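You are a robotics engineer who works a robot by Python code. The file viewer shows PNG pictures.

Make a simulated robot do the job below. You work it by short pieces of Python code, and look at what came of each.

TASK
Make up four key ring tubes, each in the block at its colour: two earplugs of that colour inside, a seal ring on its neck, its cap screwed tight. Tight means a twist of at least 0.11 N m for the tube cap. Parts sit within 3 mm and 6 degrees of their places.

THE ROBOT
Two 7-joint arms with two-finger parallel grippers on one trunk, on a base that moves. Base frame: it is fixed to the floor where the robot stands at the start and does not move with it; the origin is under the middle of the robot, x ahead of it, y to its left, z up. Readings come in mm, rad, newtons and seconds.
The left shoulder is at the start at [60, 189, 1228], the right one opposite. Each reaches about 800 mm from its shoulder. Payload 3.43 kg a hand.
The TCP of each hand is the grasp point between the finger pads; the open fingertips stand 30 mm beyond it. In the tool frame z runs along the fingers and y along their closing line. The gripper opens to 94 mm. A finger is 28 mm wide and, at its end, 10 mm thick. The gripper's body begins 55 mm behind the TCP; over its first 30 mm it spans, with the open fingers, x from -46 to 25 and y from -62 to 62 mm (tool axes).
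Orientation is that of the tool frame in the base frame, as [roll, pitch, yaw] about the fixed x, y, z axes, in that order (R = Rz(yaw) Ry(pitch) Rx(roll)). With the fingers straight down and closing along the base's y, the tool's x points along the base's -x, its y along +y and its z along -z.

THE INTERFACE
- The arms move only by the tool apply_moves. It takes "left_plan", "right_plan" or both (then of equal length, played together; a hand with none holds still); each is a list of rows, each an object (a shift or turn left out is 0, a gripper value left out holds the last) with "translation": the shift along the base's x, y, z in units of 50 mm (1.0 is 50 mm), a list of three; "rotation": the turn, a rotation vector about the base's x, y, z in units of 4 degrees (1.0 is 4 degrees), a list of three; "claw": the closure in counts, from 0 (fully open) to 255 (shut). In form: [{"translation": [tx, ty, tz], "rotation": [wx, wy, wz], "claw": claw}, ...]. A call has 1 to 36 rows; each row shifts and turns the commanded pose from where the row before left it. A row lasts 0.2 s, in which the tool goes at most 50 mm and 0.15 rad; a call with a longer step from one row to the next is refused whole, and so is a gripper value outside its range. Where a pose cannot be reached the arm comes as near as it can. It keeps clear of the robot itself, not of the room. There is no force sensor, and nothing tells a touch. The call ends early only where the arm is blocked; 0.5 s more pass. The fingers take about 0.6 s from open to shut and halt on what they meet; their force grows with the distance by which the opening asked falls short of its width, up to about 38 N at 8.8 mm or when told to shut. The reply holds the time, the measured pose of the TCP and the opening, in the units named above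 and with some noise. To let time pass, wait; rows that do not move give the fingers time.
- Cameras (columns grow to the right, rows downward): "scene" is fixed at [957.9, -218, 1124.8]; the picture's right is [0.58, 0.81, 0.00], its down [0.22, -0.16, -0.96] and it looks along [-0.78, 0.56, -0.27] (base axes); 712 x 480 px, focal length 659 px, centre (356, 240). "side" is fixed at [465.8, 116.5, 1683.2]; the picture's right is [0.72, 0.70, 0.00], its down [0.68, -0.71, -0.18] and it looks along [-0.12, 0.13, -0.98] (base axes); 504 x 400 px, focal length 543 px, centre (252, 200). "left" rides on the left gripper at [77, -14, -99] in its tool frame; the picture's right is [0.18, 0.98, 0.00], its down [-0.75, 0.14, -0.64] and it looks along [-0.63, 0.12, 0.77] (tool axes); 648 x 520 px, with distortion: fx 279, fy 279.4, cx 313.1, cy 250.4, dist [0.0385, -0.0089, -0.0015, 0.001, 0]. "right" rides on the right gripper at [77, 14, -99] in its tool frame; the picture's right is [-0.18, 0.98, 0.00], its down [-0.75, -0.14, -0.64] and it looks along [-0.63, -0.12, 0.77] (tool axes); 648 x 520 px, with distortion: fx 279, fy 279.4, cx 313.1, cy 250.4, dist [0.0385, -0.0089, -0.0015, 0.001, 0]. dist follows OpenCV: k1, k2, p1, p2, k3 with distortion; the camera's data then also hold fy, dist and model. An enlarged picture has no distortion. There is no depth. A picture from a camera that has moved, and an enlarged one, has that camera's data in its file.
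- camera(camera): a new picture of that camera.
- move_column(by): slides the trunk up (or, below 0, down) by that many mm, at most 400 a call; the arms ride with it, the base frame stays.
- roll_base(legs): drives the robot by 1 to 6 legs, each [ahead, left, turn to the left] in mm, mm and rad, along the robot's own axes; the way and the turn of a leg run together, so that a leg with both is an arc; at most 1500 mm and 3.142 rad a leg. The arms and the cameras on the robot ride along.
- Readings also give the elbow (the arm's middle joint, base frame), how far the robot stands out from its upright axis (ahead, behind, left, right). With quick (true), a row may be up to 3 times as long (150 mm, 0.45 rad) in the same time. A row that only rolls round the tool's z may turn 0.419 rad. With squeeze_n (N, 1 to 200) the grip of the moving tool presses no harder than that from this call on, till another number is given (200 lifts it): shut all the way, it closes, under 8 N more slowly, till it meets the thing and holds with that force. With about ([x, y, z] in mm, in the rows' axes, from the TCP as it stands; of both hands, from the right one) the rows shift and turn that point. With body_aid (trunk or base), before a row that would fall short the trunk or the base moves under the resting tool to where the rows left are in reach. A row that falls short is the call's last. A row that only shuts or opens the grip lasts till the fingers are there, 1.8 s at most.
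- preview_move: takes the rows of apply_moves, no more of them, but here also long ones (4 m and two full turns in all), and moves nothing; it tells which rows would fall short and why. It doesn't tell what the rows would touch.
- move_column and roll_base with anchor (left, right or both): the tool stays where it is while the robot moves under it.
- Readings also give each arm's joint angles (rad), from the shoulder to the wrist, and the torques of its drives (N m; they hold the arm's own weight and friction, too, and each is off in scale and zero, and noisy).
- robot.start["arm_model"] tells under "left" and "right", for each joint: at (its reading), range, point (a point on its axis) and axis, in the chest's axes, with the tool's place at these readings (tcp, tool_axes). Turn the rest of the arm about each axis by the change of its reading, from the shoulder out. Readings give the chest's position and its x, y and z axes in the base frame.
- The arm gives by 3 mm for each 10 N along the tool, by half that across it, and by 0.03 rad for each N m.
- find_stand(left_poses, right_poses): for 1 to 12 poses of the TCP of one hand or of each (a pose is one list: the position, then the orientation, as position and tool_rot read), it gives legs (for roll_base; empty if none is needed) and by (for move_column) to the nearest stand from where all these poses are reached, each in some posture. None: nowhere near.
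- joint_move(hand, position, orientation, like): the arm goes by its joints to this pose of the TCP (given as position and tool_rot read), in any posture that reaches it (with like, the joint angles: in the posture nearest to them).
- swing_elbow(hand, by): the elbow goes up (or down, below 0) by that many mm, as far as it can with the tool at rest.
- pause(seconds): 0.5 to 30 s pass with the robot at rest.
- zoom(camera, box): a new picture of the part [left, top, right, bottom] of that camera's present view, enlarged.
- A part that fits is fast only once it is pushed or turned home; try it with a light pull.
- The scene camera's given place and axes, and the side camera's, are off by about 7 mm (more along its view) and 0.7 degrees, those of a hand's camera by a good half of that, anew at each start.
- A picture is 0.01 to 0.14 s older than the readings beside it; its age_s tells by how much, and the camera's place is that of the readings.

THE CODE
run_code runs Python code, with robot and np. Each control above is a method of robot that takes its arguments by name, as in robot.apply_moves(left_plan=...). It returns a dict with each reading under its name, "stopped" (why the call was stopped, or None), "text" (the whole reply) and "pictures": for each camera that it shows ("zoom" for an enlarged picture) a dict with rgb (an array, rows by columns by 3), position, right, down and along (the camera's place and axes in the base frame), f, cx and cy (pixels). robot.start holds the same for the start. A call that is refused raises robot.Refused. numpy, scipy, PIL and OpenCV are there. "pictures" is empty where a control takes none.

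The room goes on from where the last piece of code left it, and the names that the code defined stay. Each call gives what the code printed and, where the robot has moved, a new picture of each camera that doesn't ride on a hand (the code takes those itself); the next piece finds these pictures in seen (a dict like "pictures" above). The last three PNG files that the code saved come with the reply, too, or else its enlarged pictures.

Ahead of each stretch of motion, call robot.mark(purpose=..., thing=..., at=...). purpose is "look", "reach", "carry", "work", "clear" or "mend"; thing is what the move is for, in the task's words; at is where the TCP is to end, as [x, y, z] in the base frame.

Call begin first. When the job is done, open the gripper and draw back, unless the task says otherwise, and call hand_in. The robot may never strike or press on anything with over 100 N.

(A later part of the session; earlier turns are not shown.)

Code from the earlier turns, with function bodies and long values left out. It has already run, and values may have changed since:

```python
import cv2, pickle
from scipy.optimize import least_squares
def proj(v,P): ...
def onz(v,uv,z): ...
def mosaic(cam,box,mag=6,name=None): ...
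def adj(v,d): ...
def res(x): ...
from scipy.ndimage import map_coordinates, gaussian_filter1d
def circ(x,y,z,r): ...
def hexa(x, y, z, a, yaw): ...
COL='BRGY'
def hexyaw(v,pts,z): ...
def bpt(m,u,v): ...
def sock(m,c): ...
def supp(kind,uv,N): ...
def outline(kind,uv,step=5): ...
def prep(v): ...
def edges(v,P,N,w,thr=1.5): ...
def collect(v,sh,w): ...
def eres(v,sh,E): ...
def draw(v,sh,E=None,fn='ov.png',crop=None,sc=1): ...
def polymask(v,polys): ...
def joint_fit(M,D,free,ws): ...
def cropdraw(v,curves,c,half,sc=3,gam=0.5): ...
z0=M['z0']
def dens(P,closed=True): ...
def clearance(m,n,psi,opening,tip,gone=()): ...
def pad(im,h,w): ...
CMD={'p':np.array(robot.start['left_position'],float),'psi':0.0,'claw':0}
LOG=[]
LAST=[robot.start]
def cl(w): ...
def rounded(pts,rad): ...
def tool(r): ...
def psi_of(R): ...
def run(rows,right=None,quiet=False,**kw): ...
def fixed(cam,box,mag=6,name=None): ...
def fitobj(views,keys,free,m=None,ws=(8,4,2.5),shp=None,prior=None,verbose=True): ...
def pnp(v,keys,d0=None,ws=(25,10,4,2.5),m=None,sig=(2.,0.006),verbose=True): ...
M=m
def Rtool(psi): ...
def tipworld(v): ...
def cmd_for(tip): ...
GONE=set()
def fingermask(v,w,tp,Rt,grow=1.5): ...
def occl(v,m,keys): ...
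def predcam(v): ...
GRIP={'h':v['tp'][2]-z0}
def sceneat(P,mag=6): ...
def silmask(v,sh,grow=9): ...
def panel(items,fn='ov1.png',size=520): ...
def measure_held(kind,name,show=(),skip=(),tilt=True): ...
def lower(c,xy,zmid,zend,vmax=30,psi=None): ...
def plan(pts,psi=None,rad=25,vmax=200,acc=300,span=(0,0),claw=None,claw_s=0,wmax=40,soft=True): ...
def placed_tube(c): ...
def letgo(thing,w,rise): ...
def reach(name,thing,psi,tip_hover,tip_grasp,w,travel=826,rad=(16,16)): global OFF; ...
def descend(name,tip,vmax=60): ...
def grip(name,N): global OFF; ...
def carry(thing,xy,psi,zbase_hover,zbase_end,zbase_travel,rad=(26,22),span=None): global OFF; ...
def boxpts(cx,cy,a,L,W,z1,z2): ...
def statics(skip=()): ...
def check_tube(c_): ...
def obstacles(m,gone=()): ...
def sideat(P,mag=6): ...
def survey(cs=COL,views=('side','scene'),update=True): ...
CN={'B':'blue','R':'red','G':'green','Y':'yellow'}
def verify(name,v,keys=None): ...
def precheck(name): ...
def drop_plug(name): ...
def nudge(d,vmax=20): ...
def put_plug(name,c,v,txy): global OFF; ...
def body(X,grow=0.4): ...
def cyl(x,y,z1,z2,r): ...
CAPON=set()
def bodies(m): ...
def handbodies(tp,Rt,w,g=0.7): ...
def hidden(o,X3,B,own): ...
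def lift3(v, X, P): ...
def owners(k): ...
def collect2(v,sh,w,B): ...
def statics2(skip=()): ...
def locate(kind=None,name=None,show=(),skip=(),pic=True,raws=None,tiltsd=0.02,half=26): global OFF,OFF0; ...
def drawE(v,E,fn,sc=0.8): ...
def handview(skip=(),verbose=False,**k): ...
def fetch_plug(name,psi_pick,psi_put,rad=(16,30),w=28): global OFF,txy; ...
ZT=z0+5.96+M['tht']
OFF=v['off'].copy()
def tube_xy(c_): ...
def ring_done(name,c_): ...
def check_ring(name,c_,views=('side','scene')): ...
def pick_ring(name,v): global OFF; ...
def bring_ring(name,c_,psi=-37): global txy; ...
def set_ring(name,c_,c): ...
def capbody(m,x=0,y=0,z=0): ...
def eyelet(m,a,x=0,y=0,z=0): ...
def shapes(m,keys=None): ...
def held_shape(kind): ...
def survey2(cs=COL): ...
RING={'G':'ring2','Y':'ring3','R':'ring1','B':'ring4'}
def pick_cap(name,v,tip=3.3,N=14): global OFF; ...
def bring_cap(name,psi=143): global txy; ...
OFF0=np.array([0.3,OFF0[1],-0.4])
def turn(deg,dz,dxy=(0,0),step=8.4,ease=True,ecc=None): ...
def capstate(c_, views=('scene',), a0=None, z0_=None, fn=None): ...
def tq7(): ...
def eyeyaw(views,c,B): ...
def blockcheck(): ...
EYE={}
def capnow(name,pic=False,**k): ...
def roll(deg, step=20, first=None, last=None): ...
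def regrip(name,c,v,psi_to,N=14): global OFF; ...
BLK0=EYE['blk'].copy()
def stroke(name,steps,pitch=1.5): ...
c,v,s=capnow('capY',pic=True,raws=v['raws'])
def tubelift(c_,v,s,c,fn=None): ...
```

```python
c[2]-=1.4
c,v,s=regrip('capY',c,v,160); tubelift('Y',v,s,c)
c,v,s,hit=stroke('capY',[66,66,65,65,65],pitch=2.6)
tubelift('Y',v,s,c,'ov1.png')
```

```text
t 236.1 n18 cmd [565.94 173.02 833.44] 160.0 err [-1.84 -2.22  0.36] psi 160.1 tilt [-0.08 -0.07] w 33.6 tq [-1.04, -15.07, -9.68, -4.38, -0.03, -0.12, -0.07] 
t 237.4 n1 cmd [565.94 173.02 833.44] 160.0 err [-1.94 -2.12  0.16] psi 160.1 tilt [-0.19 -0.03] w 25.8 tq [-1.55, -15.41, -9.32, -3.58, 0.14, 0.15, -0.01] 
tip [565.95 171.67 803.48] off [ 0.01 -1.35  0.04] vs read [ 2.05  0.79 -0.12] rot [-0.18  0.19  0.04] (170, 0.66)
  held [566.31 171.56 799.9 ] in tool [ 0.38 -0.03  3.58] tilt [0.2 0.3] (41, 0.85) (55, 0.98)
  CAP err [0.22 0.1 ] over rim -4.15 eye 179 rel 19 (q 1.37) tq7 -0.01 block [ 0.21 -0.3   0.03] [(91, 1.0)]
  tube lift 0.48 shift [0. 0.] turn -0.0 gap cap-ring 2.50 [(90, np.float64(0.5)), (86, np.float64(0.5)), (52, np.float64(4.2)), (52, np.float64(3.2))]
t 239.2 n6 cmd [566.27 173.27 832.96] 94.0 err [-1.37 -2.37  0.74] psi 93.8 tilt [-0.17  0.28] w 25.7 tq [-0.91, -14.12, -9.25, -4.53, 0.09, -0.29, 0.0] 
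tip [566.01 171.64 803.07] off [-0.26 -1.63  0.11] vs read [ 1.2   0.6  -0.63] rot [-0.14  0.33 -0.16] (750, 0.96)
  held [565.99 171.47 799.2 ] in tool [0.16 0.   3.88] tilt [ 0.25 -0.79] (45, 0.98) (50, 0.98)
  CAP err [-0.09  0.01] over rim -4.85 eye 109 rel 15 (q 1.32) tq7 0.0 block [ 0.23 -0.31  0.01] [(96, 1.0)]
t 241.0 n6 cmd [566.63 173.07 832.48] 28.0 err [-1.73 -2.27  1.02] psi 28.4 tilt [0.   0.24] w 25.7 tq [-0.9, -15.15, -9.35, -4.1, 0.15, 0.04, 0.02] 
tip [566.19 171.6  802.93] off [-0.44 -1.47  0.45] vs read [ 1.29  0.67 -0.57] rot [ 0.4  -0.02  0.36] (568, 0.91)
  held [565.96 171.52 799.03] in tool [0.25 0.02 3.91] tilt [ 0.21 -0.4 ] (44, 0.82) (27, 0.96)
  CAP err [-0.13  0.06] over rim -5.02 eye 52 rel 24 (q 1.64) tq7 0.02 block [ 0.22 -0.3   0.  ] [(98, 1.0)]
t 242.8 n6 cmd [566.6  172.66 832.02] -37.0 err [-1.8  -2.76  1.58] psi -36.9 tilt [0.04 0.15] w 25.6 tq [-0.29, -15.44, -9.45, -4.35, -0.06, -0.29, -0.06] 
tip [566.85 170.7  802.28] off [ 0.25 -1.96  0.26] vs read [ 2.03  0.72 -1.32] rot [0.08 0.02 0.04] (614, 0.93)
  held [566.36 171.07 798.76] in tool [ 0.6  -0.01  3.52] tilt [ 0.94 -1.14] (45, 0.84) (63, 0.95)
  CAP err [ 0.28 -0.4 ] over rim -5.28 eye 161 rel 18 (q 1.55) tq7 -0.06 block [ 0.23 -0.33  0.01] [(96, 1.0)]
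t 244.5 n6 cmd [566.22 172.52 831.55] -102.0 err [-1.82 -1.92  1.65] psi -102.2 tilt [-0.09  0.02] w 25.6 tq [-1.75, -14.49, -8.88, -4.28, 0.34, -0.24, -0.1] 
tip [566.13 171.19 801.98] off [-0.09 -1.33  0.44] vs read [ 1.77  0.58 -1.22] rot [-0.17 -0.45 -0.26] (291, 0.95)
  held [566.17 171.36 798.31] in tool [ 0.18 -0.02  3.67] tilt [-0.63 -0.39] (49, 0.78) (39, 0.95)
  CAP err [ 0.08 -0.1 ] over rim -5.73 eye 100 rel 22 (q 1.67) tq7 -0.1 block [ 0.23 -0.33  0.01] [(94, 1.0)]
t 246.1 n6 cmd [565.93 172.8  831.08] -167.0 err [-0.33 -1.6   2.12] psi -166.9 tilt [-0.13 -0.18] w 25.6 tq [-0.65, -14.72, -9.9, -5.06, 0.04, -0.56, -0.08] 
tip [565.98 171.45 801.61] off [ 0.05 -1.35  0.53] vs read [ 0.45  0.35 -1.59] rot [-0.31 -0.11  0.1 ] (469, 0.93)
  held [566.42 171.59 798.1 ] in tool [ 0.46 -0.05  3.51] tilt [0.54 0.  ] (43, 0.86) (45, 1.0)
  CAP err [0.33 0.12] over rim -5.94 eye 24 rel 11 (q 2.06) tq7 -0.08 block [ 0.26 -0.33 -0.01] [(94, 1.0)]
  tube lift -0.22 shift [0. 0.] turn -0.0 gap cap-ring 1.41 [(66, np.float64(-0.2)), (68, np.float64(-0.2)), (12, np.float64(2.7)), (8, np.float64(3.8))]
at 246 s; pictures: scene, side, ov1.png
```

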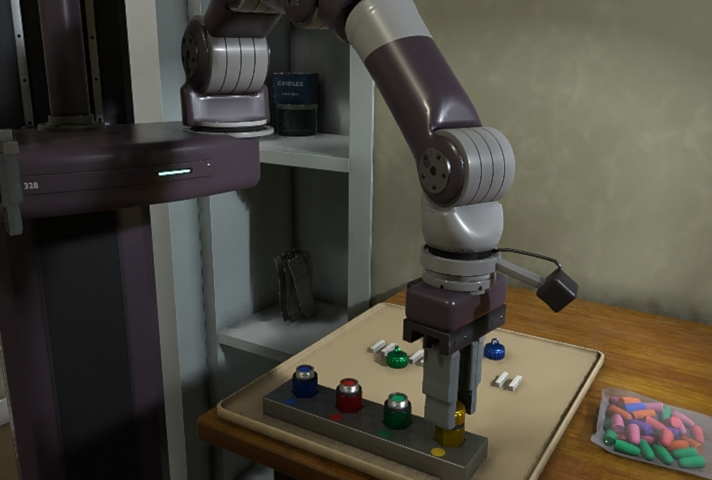

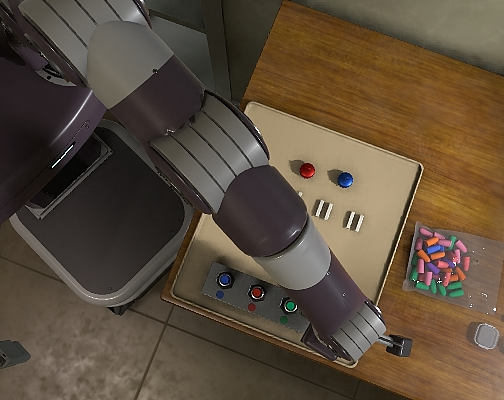

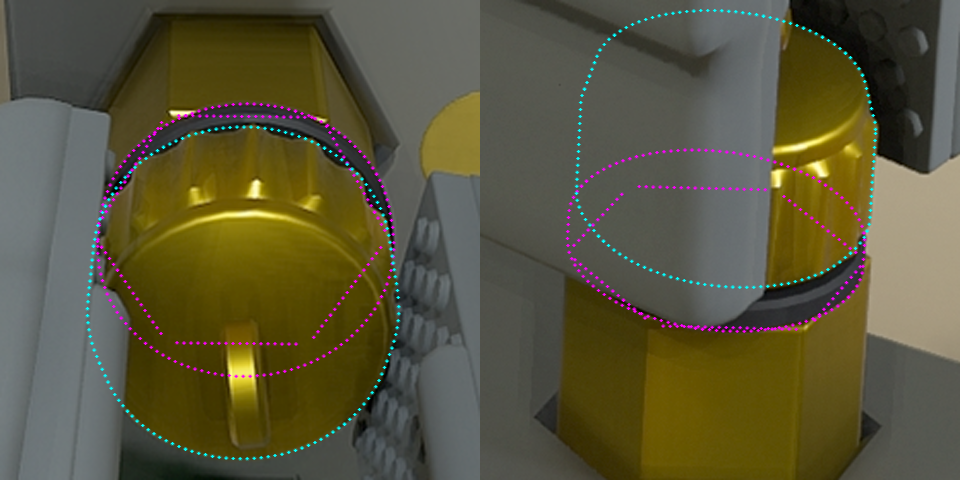

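```python
def stroke(name,steps,pitch=1.5,lim=0.17):
    rel0=EYE['rel']; c_=name[3]
    for d in steps:
        o=GRIP['o']; sh=-(Rtool(CMD['psi']-d)@o-Rtool(CMD['psi'])@o)+[0,0,-d/360*pitch]
        run(roll(-d,14,first=sh/2,last=sh/2))
        c,v,s=capnow(name); slip=(EYE['rel']-rel0+90)%180-90
        if abs(tq7())>lim or slip>13 or abs(EYE['blk'][2]-BLK0[2])>0.5:
            print('STOP slip',slip); return c,v,s,True
    return c,v,s,False
c,v,s=regrip('capY',c,v,162)
c,v,s,hit=stroke('capY',[60,55,50,44,44,40,37],pitch=2.0)
tubelift('Y',v,s,c,'ov1.png')
```

```text
t 250.4 n18 cmd [566.09 172.92 832.1 ] 162.0 err [-0.19 -1.82  0.7 ] psi 162.2 tilt [-0.06 -0.01] w 33.6 tq [-0.28, -14.96, -10.03, -4.77, 0.07, -0.05, -0.05] 
t 251.8 n1 cmd [566.09 172.92 832.1 ] 162.0 err [-0.59 -2.12  0.9 ] psi 162.1 tilt [0.25 0.02] w 25.7 tq [0.16, -15.0, -9.86, -4.48, -0.15, -0.05, 0.0] 
tip [567.09 170.78 802.47] off [ 1.   -2.14  0.37] vs read [ 1.46 -0.03 -0.53] rot [-0.19  0.03  0.22] (130, 0.71)
  held [566.12 171.14 798.45] in tool [-1.04 -0.06  4.02] tilt [-0.82  0.06] (41, 0.83) (51, 1.0)
  CAP err [ 0.03 -0.32] over rim -5.59 eye 32 rel 50 (q 1.59) tq7 0.0 block [ 0.25 -0.34 -0.  ] [(94, 1.0)]
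t 253.4 n6 cmd [565.32 172.22 831.77] 102.0 err [-1.02 -3.52  1.63] psi 102.0 tilt [-0.    0.18] w 25.7 tq [-1.53, -13.37, -8.51, -3.55, 0.03, 0.16, -0.05] 
tip [565.74 170.55 802.15] off [ 0.42 -1.67  0.38] vs read [ 1.44  1.76 -1.26] rot [-0.1   0.28  0.05] (781, 0.96)
  held [565.49 171.62 797.76] in tool [-1.1  -0.    4.39] tilt [0.31 0.71] (38, 0.84) (45, 0.96)
  CAP err [-0.6   0.15] over rim -6.28 eye 145 rel 43 (q 1.32) tq7 -0.05 block [ 0.25 -0.34  0.02] [(93, 1.0)]
t 254.8 n5 cmd [564.39 172.48 831.46] 47.0 err [-0.39 -2.48  1.94] psi 46.8 tilt [-0.19  0.02] w 25.7 tq [-1.29, -13.71, -8.52, -3.74, 0.31, 0.13, 0.01] 
tip [564.51 170.7  802.34] off [ 0.13 -1.77  0.87] vs read [ 0.61  0.69 -1.06] rot [ 0.15  0.31 -0.22] (656, 0.94)
  held [565.35 171.6  798.05] in tool [-1.24 -0.02  4.28] tilt [ 0.24 -0.1 ] (40, 0.82) (0, 0)
  CAP err [-0.74  0.14] over rim -5.99 eye 95 rel 48 (q 1.50) tq7 0.01 block [ 0.23 -0.35 -0.  ] [(97, 1.0)]
t 256.4 n5 cmd [564.06 173.3  831.19] -3.0 err [ 0.34 -1.7   2.31] psi -3.1 tilt [ 0.17 -0.04] w 25.7 tq [-1.55, -13.83, -8.17, -2.94, 0.2, 0.14, 0.0] 
tip [564.47 171.9  801.67] off [ 0.42 -1.39  0.48] vs read [-0.01  0.33 -1.83] rot [ 0.21  0.21 -0.18] (487, 0.93)
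  held [565.8  171.79 797.23] in tool [-1.35 -0.06  4.43] tilt [ 0.17 -0.12] (52, 0.79) (46, 0.96)
  CAP err [-0.29  0.32] over rim -6.81 eye 45 rel 48 (q 1.55) tq7 0.0 block [ 0.23 -0.36 -0.01] [(92, 1.0)]
t 257.8 n5 cmd [564.39 174.   830.94] -47.0 err [-0.59 -2.6   1.86] psi -46.8 tilt [-0.01  0.23] w 25.6 tq [-2.39, -14.51, -9.45, -4.12, 0.23, 0.08, -0.24] 
tip [564.71 172.7  800.68] off [ 0.32 -1.3  -0.26] vs read [ 0.91  1.19 -2.12] rot [0.22 0.11 0.1 ] (649, 0.93)
  held [565.73 171.54 797.2 ] in tool [-1.56 -0.05  3.47] tilt [ 0.03 -0.56] (49, 0.86) (73, 0.93)
  CAP err [-0.35  0.08] over rim -6.84 eye 34 rel 81 (q 1.16) tq7 -0.24 block [ 0.24 -0.39 -0.03] [(92, 1.0)]
STOP slip 30.999999999999986
  tube lift -0.18 shift [0. 0.] turn 0.0 gap cap-ring 0.46 [(74, np.float64(-0.2)), (75, np.float64(-0.2)), (40, np.float64(3.6)), (35, np.float64(3.5))]
at 258 s; pictures: scene, side, ov1.png
```

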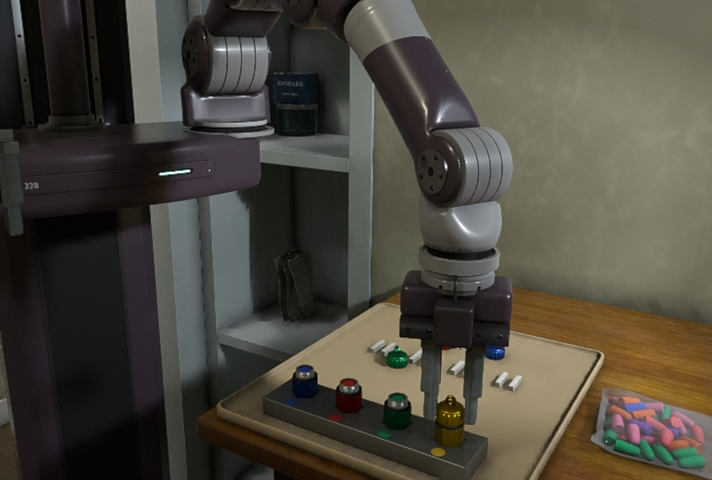

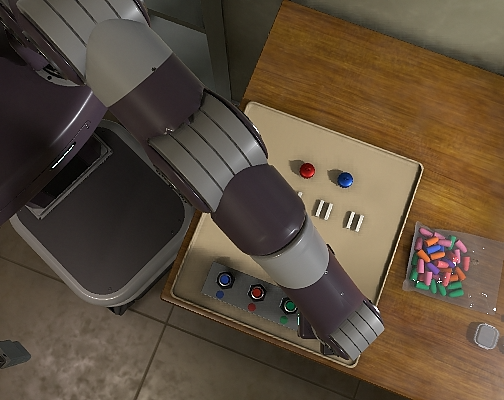

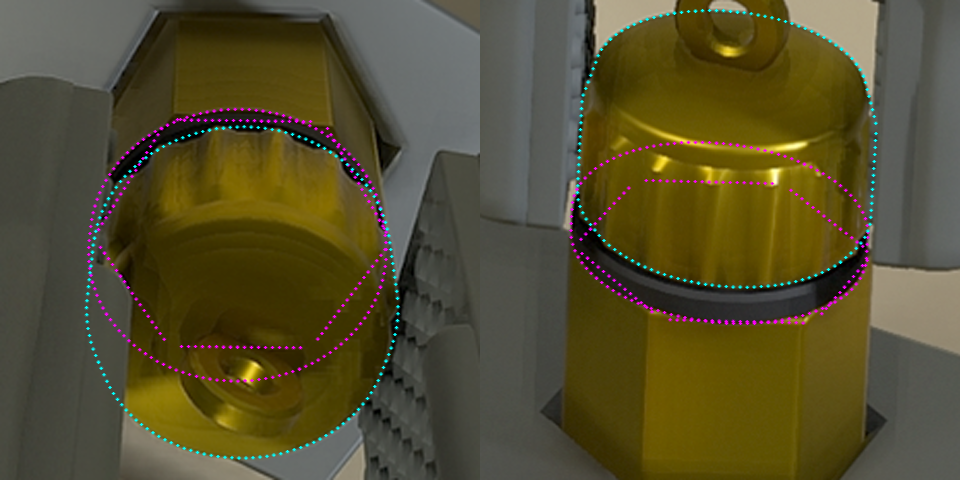

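```python
r=robot.camera(camera='left'); print([k for k in r if k!='pictures'])
base=[q[2]['left_joint torques'][6] for q in LOG if q[2]['t']<205]; print('free zero',np.mean(base).round(3),np.std(base).round(3))
tq=[]
for i in range(3):
    r=robot.pause(seconds=0.5); tq.append(r['left_joint torques'][6]); LAST[0]=r
print(tq,r['left_joint torques'],r['left_gripper_width'])
```

```text
['stopped', 'text', 'taken']
free zero -0.012 0.032
[-0.15, -0.16, -0.1] [-2.16, -14.7, -9.05, -4.2, 0.34, -0.02, -0.1] 25.4
at 259 s; pictures: scene, side
```

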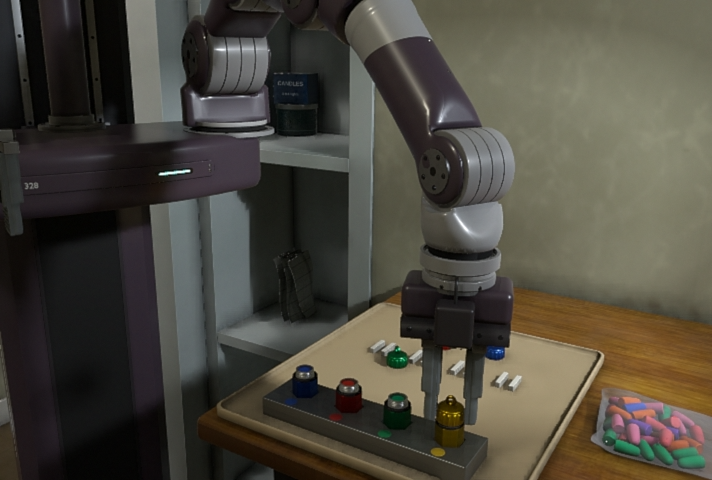

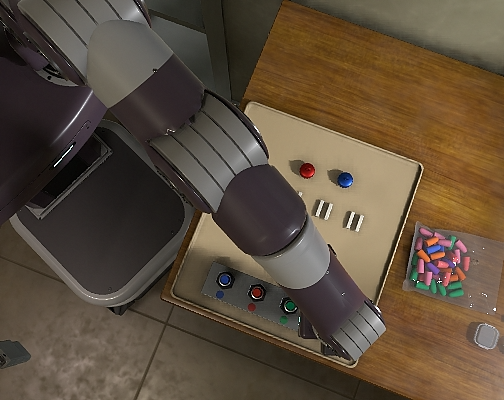

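```python
def cap_done(c_,c):
    k='cap'+c_; letgo(CN[c_]+' cap',36,28); GONE.add(k); CAPON.add(c_); M[k+'x'],M[k+'y']=tube_xy(c_); M[k+'z']=ZT-6.85-z0; M['tube'+c_+'a']=M['byaw']-np.radians(4)
def final_cap(c_,fn='in.png'):
    k='cap'+c_; P=np.array([*tube_xy(c_),ZT-6.85]); vv=[sideat(P+[0,0,8]),sceneat(P+[0,0,4])]
    m=fitobj(vv,[k],[k+'x',k+'y',k+'z'],ws=(6,3),verbose=False); c=np.array([m[k+'x'],m[k+'y'],m[k+'z']+z0])
    a,q=eyeyaw(vv,c,{}); 
    for j in 'xyz': M[k+j]=m[k+j]
    M[k+'a']=np.radians(a); M['tube'+c_+'x'],M['tube'+c_+'y']=c[:2]
    print('  capped',c_,c[:2]-sock(M,c_),'over rim %.2f'%(c[2]-ZT),'eye',a,m['_q'])
    if fn: panel([(q,{},P+[0,0,2],26) for q in vv],fn=fn,size=420)
cap_done('Y',c)
OFF0=np.array([0.8,-1.8,-0.3])
v=reach('capG','green cap',42,30,8.3,34,travel=833,rad=(12,24)); verify('capG',v)
final_cap('Y')
print(clearance(M,'capG',42,34,3,list(GONE)))
```

```text
t 264.0 n18 cmd [385.24 255.69 816.67] 42.0 err [-2.34 -1.09  2.03] psi 41.8 tilt [-0.11 -0.14] w 33.7 tq [-0.47, -10.04, -7.75, -2.0, 0.03, -0.17, -0.02] 
tip [384.95 254.53 787.25] off [-0.29 -1.16  0.59] vs read [ 2.11  0.01 -1.45] rot [ 0.19  0.2  -0.21] (359, 0.94)
  pnp 
  seen capG shift [-0.05  0.09] [(52, 0.87)]
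  capped Y [-0.1  -0.24] over rim -6.67 eye 32.0 [(26, 0.65), (82, 0.93)]
(np.float64(0.4), 'bar2')
at 264 s; pictures: scene, side, in.png
```

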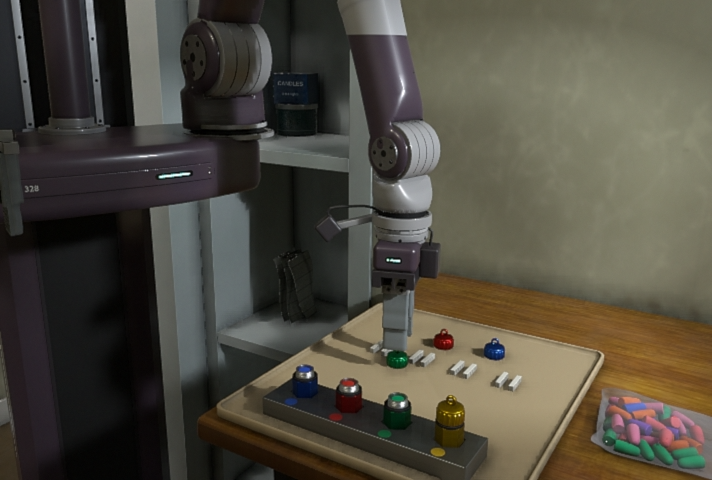

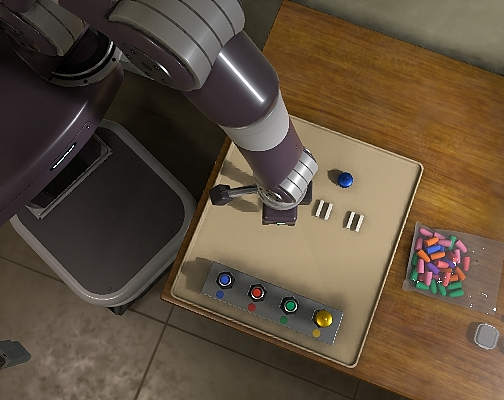

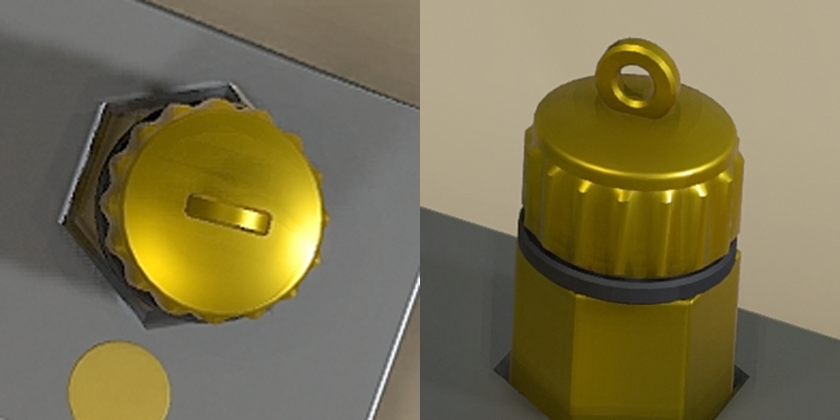

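```python
OFF0[2]=0.4
pick_cap('capG',v,tip=7.9)
OFF0=np.array([0.3,OFF0[1]-0.2,-0.3])
c,v,s=bring_cap('capG',psi=157); print(LAST[0]['left_joint angles'])
```

```text
t 265.3 n6 cmd [386.1  255.19 793.75] 42.0 err [-0.6  -0.99  0.25] psi 41.8 tilt [-0.11 -0.14] w 33.7 tq [-0.44, -10.36, -7.55, -2.16, -0.01, -0.16, 0.01] 
tip [386.57 255.1  763.63] off [ 0.48 -0.09 -0.12] vs read [ 1.13  0.97 -0.37] rot [ 0.2   0.27 -0.24] (276, 0.93)
tip over tray 7.26
t 266.9 n1 cmd [386.1  255.19 793.75] 42.0 err [-0.3  -1.29  0.35] psi 41.8 tilt [-0.09  0.35] w 25.5 tq [-0.96, -10.57, -7.76, -1.77, -0.04, -0.16, 0.07] 
tip [386.83 254.99 763.7 ] off [ 0.73 -0.2  -0.05] vs read [ 1.07  0.9  -0.4 ] rot [ 0.47  0.3  -0.3 ] (203, 0.97)
  held [386.22 254.63 756.36] in tool [0.7  0.07 7.34] tilt [ 0.31 -0.63] (37, 0.89) (9, 1.0)
t 271.6 n21 cmd [513.97 150.95 845.18] 157.0 err [ 0.33 -3.15  1.92] psi 157.0 tilt [-0.09  0.08] w 25.5 tq [0.01, -14.01, -9.5, -3.83, 0.01, -0.13, -0.04] 
tip [514.86 148.66 815.05] off [ 0.89 -2.29 -0.13] vs read [ 0.61  0.82 -2.05] rot [-0.04  0.16 -0.14] (447, 0.91)
  held [515.56 148.36 807.93] in tool [ 0.78 -0.02  7.13] tilt [ 0.46 -0.36] (43, 0.84) (57, 0.89)
err [ 0.65 -1.54] over rim 3.88
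[-0.091, 0.651, 0.775, 1.044, -0.003, 0.672, 2.833]
at 272 s; pictures: scene, side, ov1.png
```

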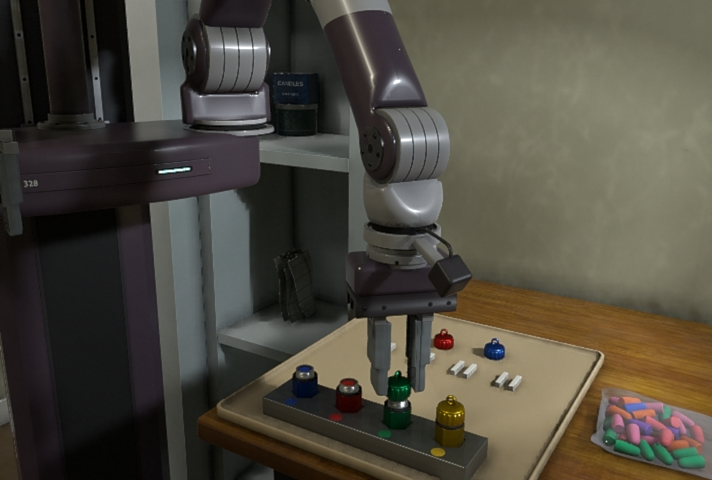

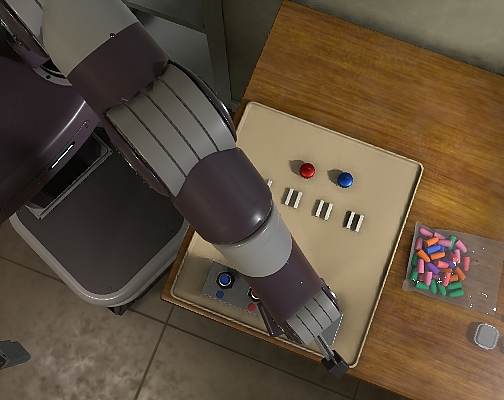

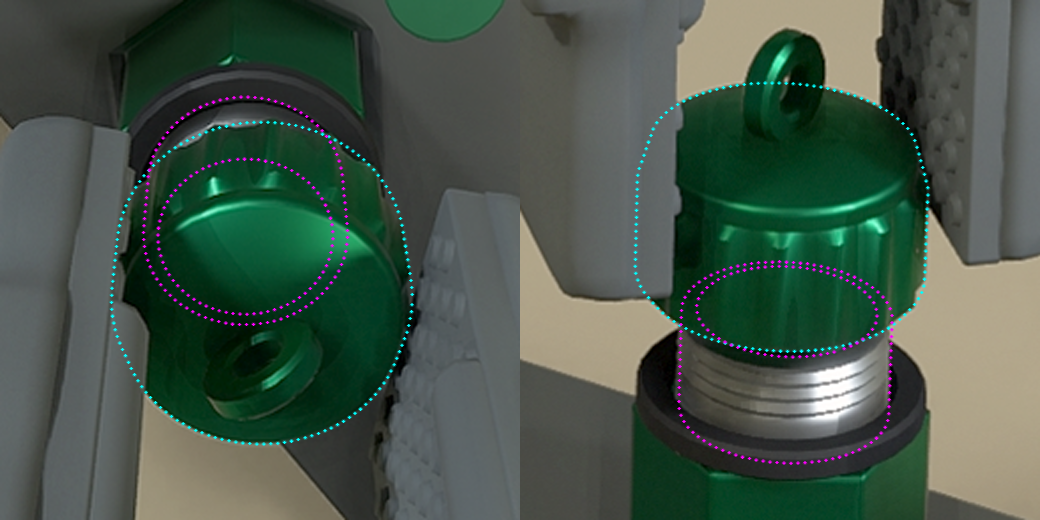

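```python
def set_cap(name,c):
    c_=name[3]; txy=tube_xy(c_); show=['neck'+c_,'nout'+c_]
    for i in range(3):
        e=txy-c[:2]
        if np.hypot(*e)<0.75: break
        nudge([*(0.85*e),min(0,ZT+1.5-c[2])])
        c,v,s=locate('cap',name,show,pic=False); print('err',c[:2]-txy,'over rim %.2f'%(c[2]-ZT))
    else: raise RuntimeError('not centred')
    lower(c,c[:2]+0.8*(txy-c[:2]),min(ZT+1.0,c[2]-0.7),ZT-3.8,vmax=20)
    c,v,s=capnow(name); GRIP['o']=np.array([v['o'][0],0,0]); GRIP['h']=v['o'][2]
    assert c[2]-ZT<-1.4 and np.hypot(*(c[:2]-txy))<1.2 and np.degrees(np.hypot(*v['Ro'][:2,2]))<2.5
    return c,v,s
def full_stroke(name,deg,dz,step=17):
    o=Rtool(CMD['psi'])@GRIP['o']; rows=roll(-deg,step,first=[0,0,dz*0.45],last=[0,0,dz*0.55]); psi0=CMD['psi']
    try:
        run(rows,about=o.tolist()); CMD['p']=CMD['p']+o-Rtool(CMD['psi'])@GRIP['o']
    except robot.Refused as e:
        print('refused',e); turn(deg/2,dz/2); turn(deg/2,dz/2)
    c,v,s=capnow(name); lift,gap=tubelift(name[3],v,s,c,'ov1.png')
    return c,v,s,lift,gap
c,v,s=set_cap('capG',c)
robot.mark(purpose='work',thing='green cap',at=(CMD['p']+[0,0,-1.4]).tolist())
c,v,s,lift,gap=full_stroke('capG',326,-1.3); print(LAST[0]['left_joint angles'])
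```

```text
t 272.7 n3 cmd [513.41 152.26 842.8 ] 157.0 err [-0.51 -1.86  0.1 ] psi 157.0 tilt [-0.09  0.08] w 25.5 tq [-0.34, -13.6, -9.62, -4.06, -0.07, -0.06, 0.01] 
tip [513.73 150.34 811.63] off [ 0.31 -1.91 -1.17] vs read [ 0.88 -0.1  -1.27] rot [-0.05  0.15 -0.15] (477, 0.88)
  held [514.51 150.05 804.56] in tool [ 0.85 -0.05  7.07] tilt [ 0.17 -0.28] (42, 0.79) (62, 0.94)
err [-0.4   0.15] over rim 0.51
t 273.4 n3 cmd [513.74 152.14 838.49] 157.0 err [-0.74 -3.54  2.21] psi 157.0 tilt [0.01 0.03] w 25.5 tq [-0.36, -12.94, -7.98, -3.14, -0.03, -0.21, -0.01] 
tip [514.36 150.18 809.16] off [ 0.62 -1.96  0.67] vs read [ 1.35  1.56 -1.54] rot [-0.03  0.14 -0.17] (457, 0.91)
  held [515.1  149.86 802.08] in tool [ 0.82 -0.01  7.08] tilt [ 0.24 -0.42] (44, 0.86) (60, 0.95)
  CAP err [ 0.19 -0.04] over rim -1.97 eye 105 rel 128 (q 1.30) tq7 -0.01 block [ 0.23 -0.44 -0.01] [(95, 1.0)]
t 278.2 n21 cmd [513.74 152.14 837.19] -169.0 err [-1.54 -3.24  1.31] psi -168.8 tilt [-0.12  0.01] w 25.8 tq [-0.3, -13.65, -10.09, -4.3, -0.05, -0.33, 0.03] 
tip [514.33 149.88 807.74] off [ 0.65 -1.78  0.55] vs read [ 2.2   0.97 -0.76] rot [-0.19 -0.12  0.15] (691, 0.95)
  held [514.81 149.96 800.72] in tool [ 0.47 -0.02  7.02] tilt [ 0.18 -0.  ] (39, 0.87) (51, 0.96)
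  CAP err [-0.11  0.06] over rim -3.32 eye 109 rel 98 (q 1.15) tq7 0.03 block [ 0.22 -0.41 -0.03] [(95, 1.0)]
  tube lift 0.01 shift [0. 0.] turn -0.0 gap cap-ring 3.91 [(80, np.float64(0.0)), (80, np.float64(0.0)), (53, np.float64(3.3)), (40, np.float64(4.4))]
[-0.087, 0.658, 0.81, 1.002, 0.0, 0.672, -2.859]
at 278 s; pictures: scene, side, ov1.png
```

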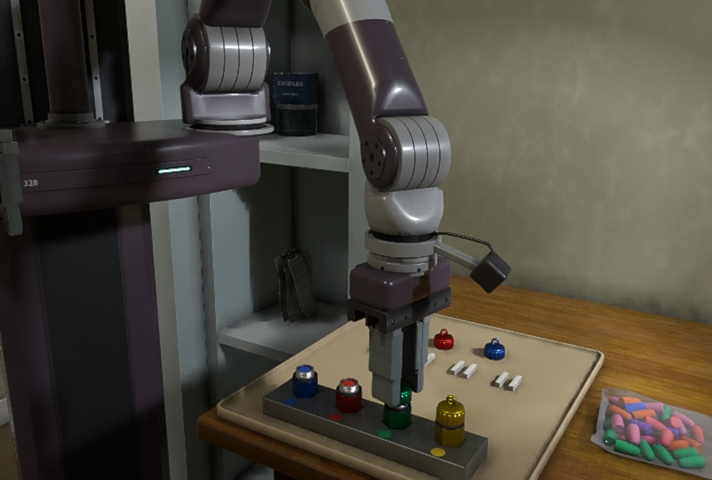

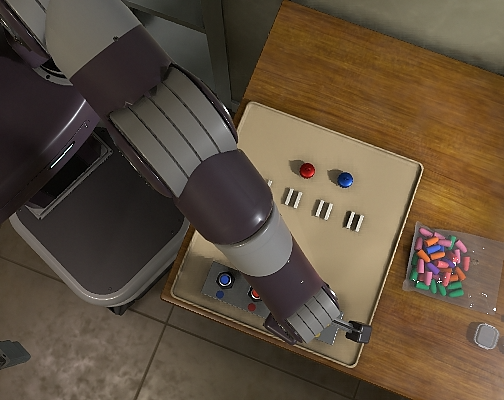

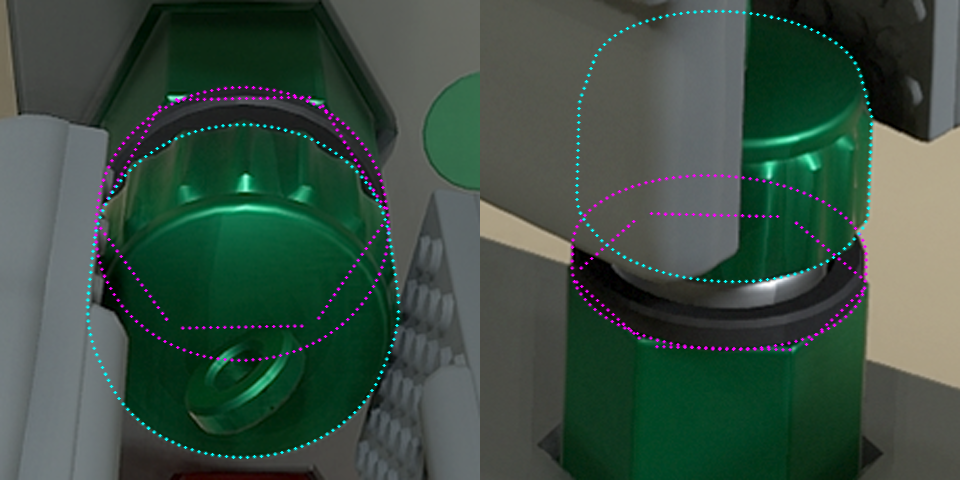

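```python
def regrip(name,c,lift,psi_to,N=14,gh=3.6):
    global OFF
    c_=name[3]; robot.mark(purpose='work',thing=CN[c_]+' cap',at=CMD['p'].tolist())
    free=np.array([OFF0[0],OFF0[1],-0.2]); want=np.array([*tube_xy(c_),c[2]-max(lift,0)+gh])+[0,0,30]-free; d=want-CMD['p']
    run([{'claw':cl(33)}]+roll(psi_to-CMD['psi'],22,first=d*0.6,last=d*0.4)+[{'claw':255}],squeeze_n=N)
    GRIP['h']=gh; GRIP['o']=np.zeros(3); OFF0[2]=-0.2
    c,v,s=capnow(name); GRIP['o']=np.array([v['o'][0],0,0]); GRIP['h']=v['o'][2]
    assert 24.5<LAST[0]['left_gripper_width']<27
    return c,v,s
for i in range(2):
    c,v,s=regrip('capG',c,lift,157)
    c,v,s,lift,gap=full_stroke('capG',326,-2.0)
    if abs(tq7())>0.15: break
```

```text
t 283.7 n19 cmd [514.33 151.69 834.51] 157.0 err [-1.83 -3.09  0.89] psi 157.1 tilt [-0.12  0.15] w 25.8 tq [0.07, -13.63, -9.4, -3.73, -0.06, -0.04, -0.01] 
tip [514.12 149.82 804.5 ] off [-0.21 -1.88 -0.01] vs read [ 1.69  1.14 -0.9 ] rot [0.05 0.21 0.17] (452, 0.85)
  held [514.54 149.63 800.93] in tool [0.47 0.01 3.57] tilt [0.   0.04] (48, 0.83) (53, 0.92)
  CAP err [-0.37 -0.27] over rim -3.11 eye 140 rel 163 (q 1.28) tq7 -0.01 block [ 0.22 -0.4  -0.03] [(91, 1.0)]
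t 288.3 n21 cmd [514.33 151.69 832.51] -169.0 err [-0.33 -2.49  3.59] psi -169.2 tilt [-0.19  0.06] w 25.8 tq [-1.14, -13.13, -8.05, -2.76, -0.04, -0.06, -0.01] 
tip [514.77 149.73 803.44] off [ 0.47 -1.69  0.93] vs read [ 0.87  0.5  -2.66] rot [-0.14 -0.14 -0.16] (658, 0.9)
  held [514.99 149.66 799.44] in tool [0.2  0.09 4.  ] tilt [0.15 0.03] (46, 0.85) (37, 1.0)
  CAP err [ 0.08 -0.24] over rim -4.60 eye 0 rel 169 (q 1.42) tq7 -0.01 block [ 0.25 -0.37 -0.01] [(88, 1.0)]
  tube lift -0.07 shift [0. 0.] turn -0.0 gap cap-ring 2.72 [(66, np.float64(-0.1)), (69, np.float64(-0.1)), (30, np.float64(2.6)), (41, np.float64(2.7))]
t 293.6 n19 cmd [514.58 151.67 833.24] 157.0 err [-0.68 -2.47  3.16] psi 157.0 tilt [ 0.05 -0.18] w 25.9 tq [0.09, -13.39, -9.55, -4.11, -0.06, -0.02, -0.03] 
tip [514.63 149.3  803.55] off [ 0.05 -2.37  0.31] vs read [ 0.71  0.2  -2.85] rot [-0.28  0.21 -0.01] (441, 0.86)
  held [514.55 149.42 799.57] in tool [-0.12 -0.09  3.98] tilt [-0.21 -0.04] (47, 0.81) (48, 1.0)
  CAP err [-0.37 -0.49] over rim -4.47 eye 177 rel 20 (q 1.54) tq7 -0.03 block [ 0.24 -0.35 -0.02] [(94, 1.0)]
t 298.4 n21 cmd [514.58 151.67 831.24] -169.0 err [-1.68 -3.67  0.56] psi -169.3 tilt [ 0.06 -0.02] w 25.6 tq [0.25, -12.79, -8.21, -2.83, -0.15, -0.02, -0.11] 
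tip [514.67 150.02 801.82] off [ 0.09 -1.72  0.58] vs read [1.74 2.03 0.02] rot [-0.34 -0.29 -0.24] (595, 0.9)
  held [514.46 149.96 797.96] in tool [-0.23 -0.01  3.86] tilt [-0.36  0.36] (48, 0.83) (45, 0.96)
  CAP err [-0.45  0.06] over rim -6.08 eye 35 rel 24 (q 1.35) tq7 -0.11 block [ 0.25 -0.37 -0.01] [(87, 1.0)]
  tube lift 0.08 shift [0. 0.] turn -0.0 gap cap-ring 1.09 [(54, np.float64(0.1)), (57, np.float64(0.1)), (48, np.float64(3.8)), (33, np.float64(4.5))]
at 298 s; pictures: scene, side, ov1.png
```

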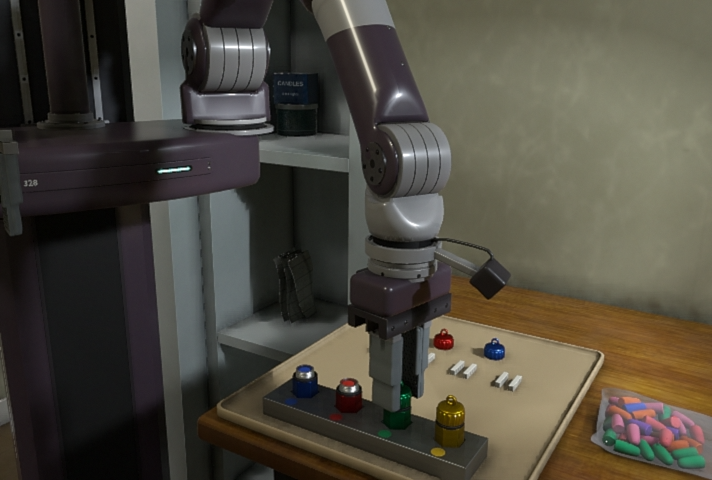

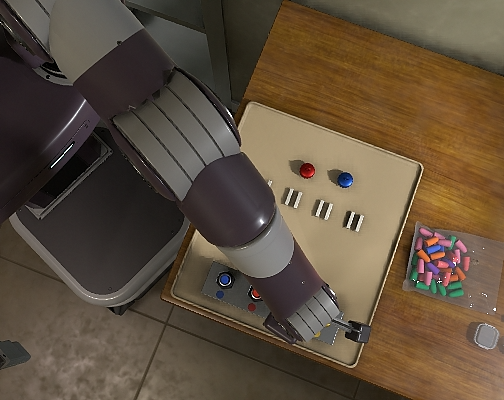

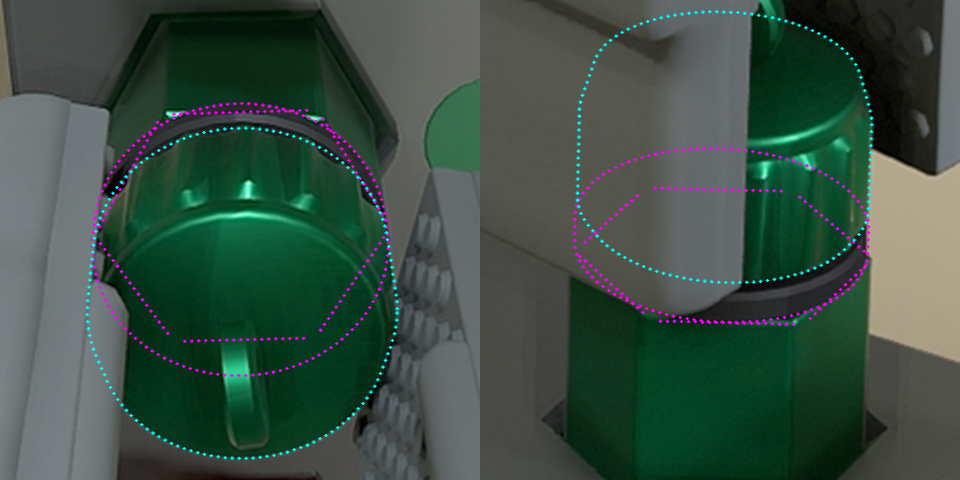

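```python
def last_stroke(name,c,lift,psi0,deg=194):
    c,v,s=regrip(name,c,lift,psi0,N=16); rel0=EYE['rel']
    c,v,s,lift,gap=full_stroke(name,deg,-1.0,step=14); print('slip',(EYE['rel']-rel0+90)%180-90,'twist',tq7())
    return c,v,s,lift,gap
c,v,s,lift,gap=last_stroke('capG',c,lift,157)
```

```text
t 303.6 n19 cmd [514.76 151.8  831.68] 157.0 err [-0.86 -1.7   1.92] psi 157.0 tilt [-0.47 -0.09] w 25.9 tq [-1.03, -12.63, -9.21, -4.3, -0.07, -0.27, 0.01] 
tip [514.89 150.48 801.36] off [ 0.13 -1.32 -0.32] vs read [ 1.24  0.42 -2.24] rot [-0.15  0.54 -0.11] (452, 0.86)
  held [515.16 150.31 798.26] in tool [0.34 0.03 3.1 ] tilt [0.25 0.53] (45, 0.91) (53, 1.0)
  CAP err [0.25 0.4 ] over rim -5.78 eye 41 rel 64 (q 1.31) tq7 0.01 block [ 0.27 -0.34 -0.03] [(89, 1.0)]
t 307.1 n15 cmd [514.76 151.8  830.68] -37.0 err [-0.26 -4.2   1.82] psi -37.3 tilt [-0.03 -0.23] w 25.8 tq [0.22, -13.11, -9.09, -3.99, -0.25, -0.15, -0.05] 
tip [515.31 149.84 801.27] off [-0.03 -1.62  0.58] vs read [ 0.83  2.36 -1.23] rot [-0.06 -0.07 -0.23] (650, 0.88)
  held [514.63 150.19 797.9 ] in tool [ 0.76 -0.13  3.36] tilt [-0.01  0.53] (47, 0.77) (63, 0.94)
  CAP err [-0.28  0.28] over rim -6.14 eye 24 rel 61 (q 1.23) tq7 -0.05 block [ 0.29 -0.34 -0.03] [(92, 1.0)]
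  tube lift 0.61 shift [0. 0.] turn 0.0 gap cap-ring 0.49 [(73, np.float64(0.6)), (72, np.float64(0.6)), (67, np.float64(0.6)), (31, np.float64(4.3))]
slip -2.9999999999999574 twist -0.05
at 307 s; pictures: scene, side, ov1.png
```

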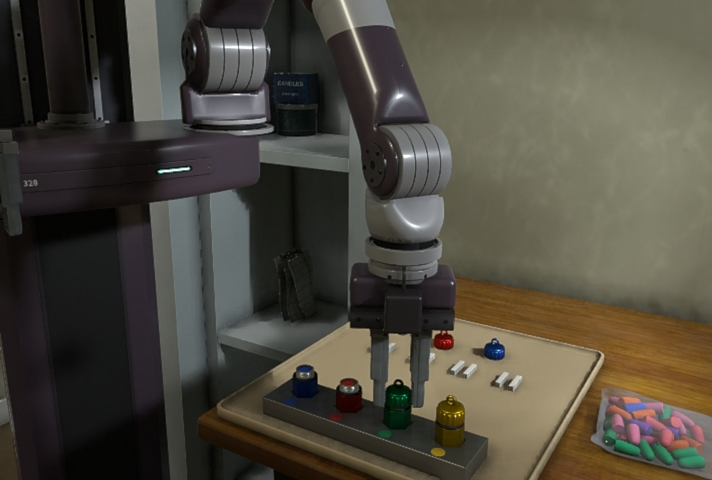

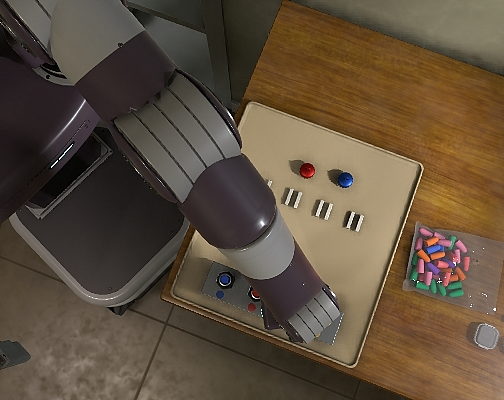

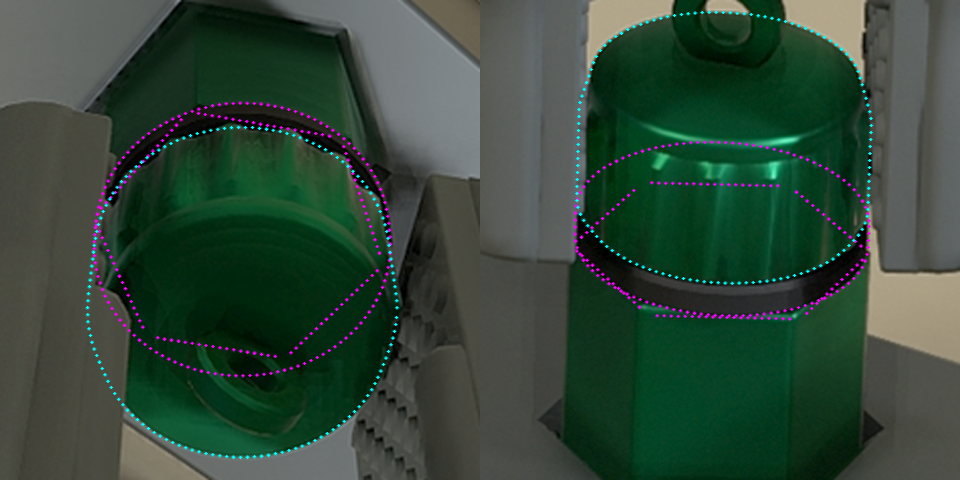

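```python
def finish(name,lift,d=32):
    rel0=EYE['rel']; jmin=-2.88
    while LAST[0]['left_joint angles'][6]-np.radians(d)>jmin:
        c,v,s,lift,gap=full_stroke(name,d,-0.15-max(lift,0)*0.8,step=12); print('slip',(EYE['rel']-rel0+90)%180-90,'twist',tq7())
        if tq7()<-0.16: break
    return c,v,s,lift,gap
c,v,s,lift,gap=finish('capG',lift)
```

```text
t 308.3 n4 cmd [515.34 151.46 830.04] -69.0 err [-2.14 -2.56  1.76] psi -68.8 tilt [-0.37 -0.08] w 26.3 tq [0.0, -13.62, -8.57, -3.73, -0.31, -0.32, -0.13] 
tip [514.75 149.66 800.02] off [-0.44 -1.69 -0.02] vs read [ 1.75  0.8  -1.78] rot [-0.22 -0.    0.  ] (699, 0.91)
  held [514.64 149.96 797.6 ] in tool [0.33 0.01 2.42] tilt [0.19 0.56] (50, 0.82) (40, 0.93)
  CAP err [-0.27  0.05] over rim -6.45 eye 23 rel 92 (q 1.27) tq7 -0.13 block [ 0.3  -0.33 -0.02] [(94, 1.0)]
  tube lift 0.32 shift [0. 0.] turn -0.0 gap cap-ring 0.48 [(64, np.float64(0.3)), (65, np.float64(0.3)), (33, np.float64(4.1)), (29, np.float64(4.1))]
slip 31.0 twist -0.13
t 309.4 n4 cmd [515.19 151.35 829.63] -101.0 err [-2.39 -2.65  1.67] psi -101.0 tilt [0.12 0.15] w 26.2 tq [-0.53, -13.03, -7.99, -2.64, -0.03, -0.03, -0.15] 
tip [514.59 149.63 799.59] off [-0.41 -1.7  -0.04] vs read [ 1.73  0.85 -1.71] rot [-0.14 -0.38 -0.3 ] (403, 0.85)
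  held [514.57 149.68 797.42] in tool [ 0.04 -0.05  2.17] tilt [0.2  0.63] (49, 0.76) (39, 0.95)
  CAP err [-0.34 -0.22] over rim -6.62 eye 23 rel 124 (q 1.30) tq7 -0.15 block [ 0.3  -0.31 -0.03] [(86, 1.0)]
  tube lift 0.23 shift [0. 0.] turn 0.0 gap cap-ring 0.40 [(52, np.float64(0.2)), (51, np.float64(0.2)), (23, np.float64(3.9)), (24, np.float64(4.0))]
slip 63.0 twist -0.15
t 310.5 n4 cmd [515.01 151.34 829.3 ] -133.0 err [-2.31 -2.34 -0.2 ] psi -133.2 tilt [-0.15  0.06] w 26.2 tq [-1.24, -13.92, -9.93, -4.54, 0.04, -0.36, -0.06] 
tip [514.3  149.31 798.98] off [-0.54 -2.11 -0.32] vs read [ 1.68  0.28 -0.12] rot [ 0.02 -0.11 -0.24] (357, 0.85)
  held [514.36 149.27 796.66] in tool [0.01 0.07 2.32] tilt [-0.3  -0.21] (45, 0.78) (0, 0)
  CAP err [-0.55 -0.64] over rim -7.38 eye 23 rel 156 (q 1.36) tq7 -0.06 block [ 0.28 -0.31 -0.05] [(93, 1.0)]
  tube lift 0.56 shift [0. 0.] turn 0.0 gap cap-ring -0.69 [(43, np.float64(0.6)), (43, np.float64(0.5)), (42, np.float64(0.3)), (21, np.float64(4.3))]
slip -85.0 twist -0.06
t 311.6 n4 cmd [514.84 151.42 828.7 ] -165.0 err [-1.94 -1.72  0.5 ] psi -165.4 tilt [-0.1  -0.06] w 26.1 tq [-0.31, -12.99, -8.1, -2.9, -0.03, -0.09, -0.04] 
tip [514.63 149.96 798.72] off [-0.11 -1.62  0.02] vs read [ 1.79  0.3  -0.48] rot [-0.19 -0.08 -0.27] (602, 0.92)
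  held [514.65 149.84 797.31] in tool [-0.02  0.11  1.41] tilt [-0.22  0.11] (41, 0.9) (42, 0.93)
  CAP err [-0.26 -0.06] over rim -6.73 eye 28 rel 13 (q 1.99) tq7 -0.04 block [ 0.29 -0.32 -0.04] [(95, 1.0)]
  tube lift 0.10 shift [0. 0.] turn 0.0 gap cap-ring 0.41 [(48, np.float64(0.1)), (48, np.float64(0.1)), (21, np.float64(3.5)), (15, np.float64(3.5))]
slip -47.999999999999986 twist -0.04
at 312 s; pictures: scene, side, ov1.png
```

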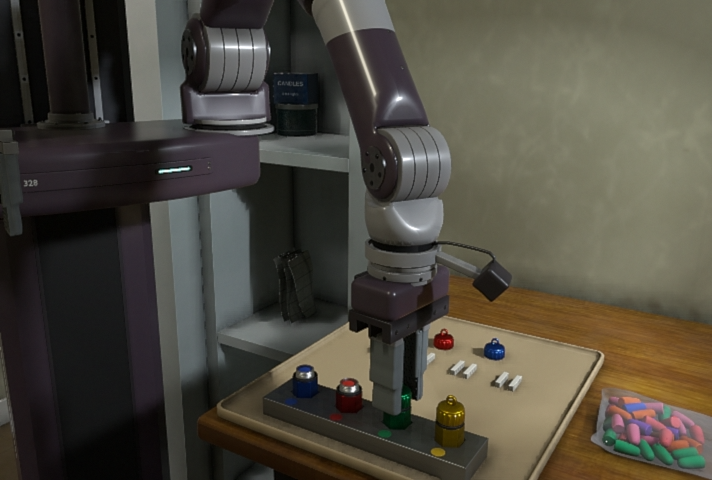

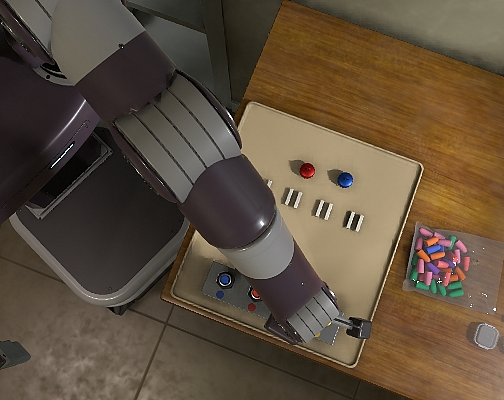

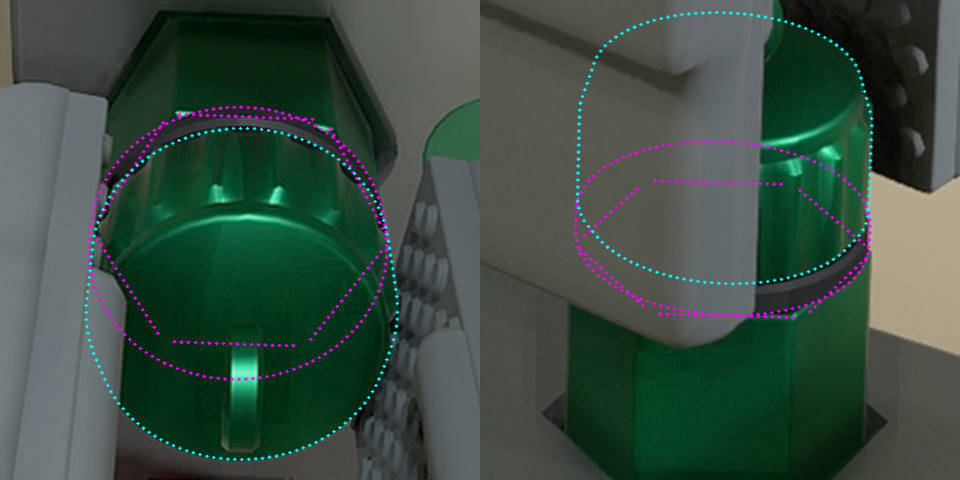

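```python
def nip(name,deg=6,N=28):
    run([{'claw':255}]+[{'rotation':[0,0,-deg/8]}]*2,squeeze_n=N); t=tq7()
    c,v,s=capnow(name); print('twist',t); return c,v,s
c,v,s=nip('capG'); print(LAST[0]['left_joint angles'])
```

```text
t 312.7 n3 cmd [514.74 151.58 828.7 ] -171.0 err [-1.04 -3.18  1.4 ] psi -170.8 tilt [-0.32 -0.2 ] w 25.6 tq [0.32, -13.49, -9.09, -4.01, -0.25, 0.09, -0.24] 
tip [515.23 150.08 798.57] off [ 0.48 -1.5  -0.13] vs read [ 1.69  1.79 -1.53] rot [-0.27 -0.12  0.18] (529, 0.91)
  held [515.23 150.27 794.99] in tool [ 0.03 -0.21  3.57] tilt [0.02 0.23] (36, 1.0) (6, 1.0)
  CAP err [0.32 0.37] over rim -9.05 eye 19 rel 10 (q 2.31) tq7 -0.24 block [ 0.28 -0.31 -0.03] [(90, 1.0)]
twist -0.24
[-0.086, 0.7, 0.775, 1.018, 0.005, 0.651, -2.901]
at 313 s; pictures: scene, side, 1539_zoom.png, 1540_zoom.png, 1541_zoom.png
```

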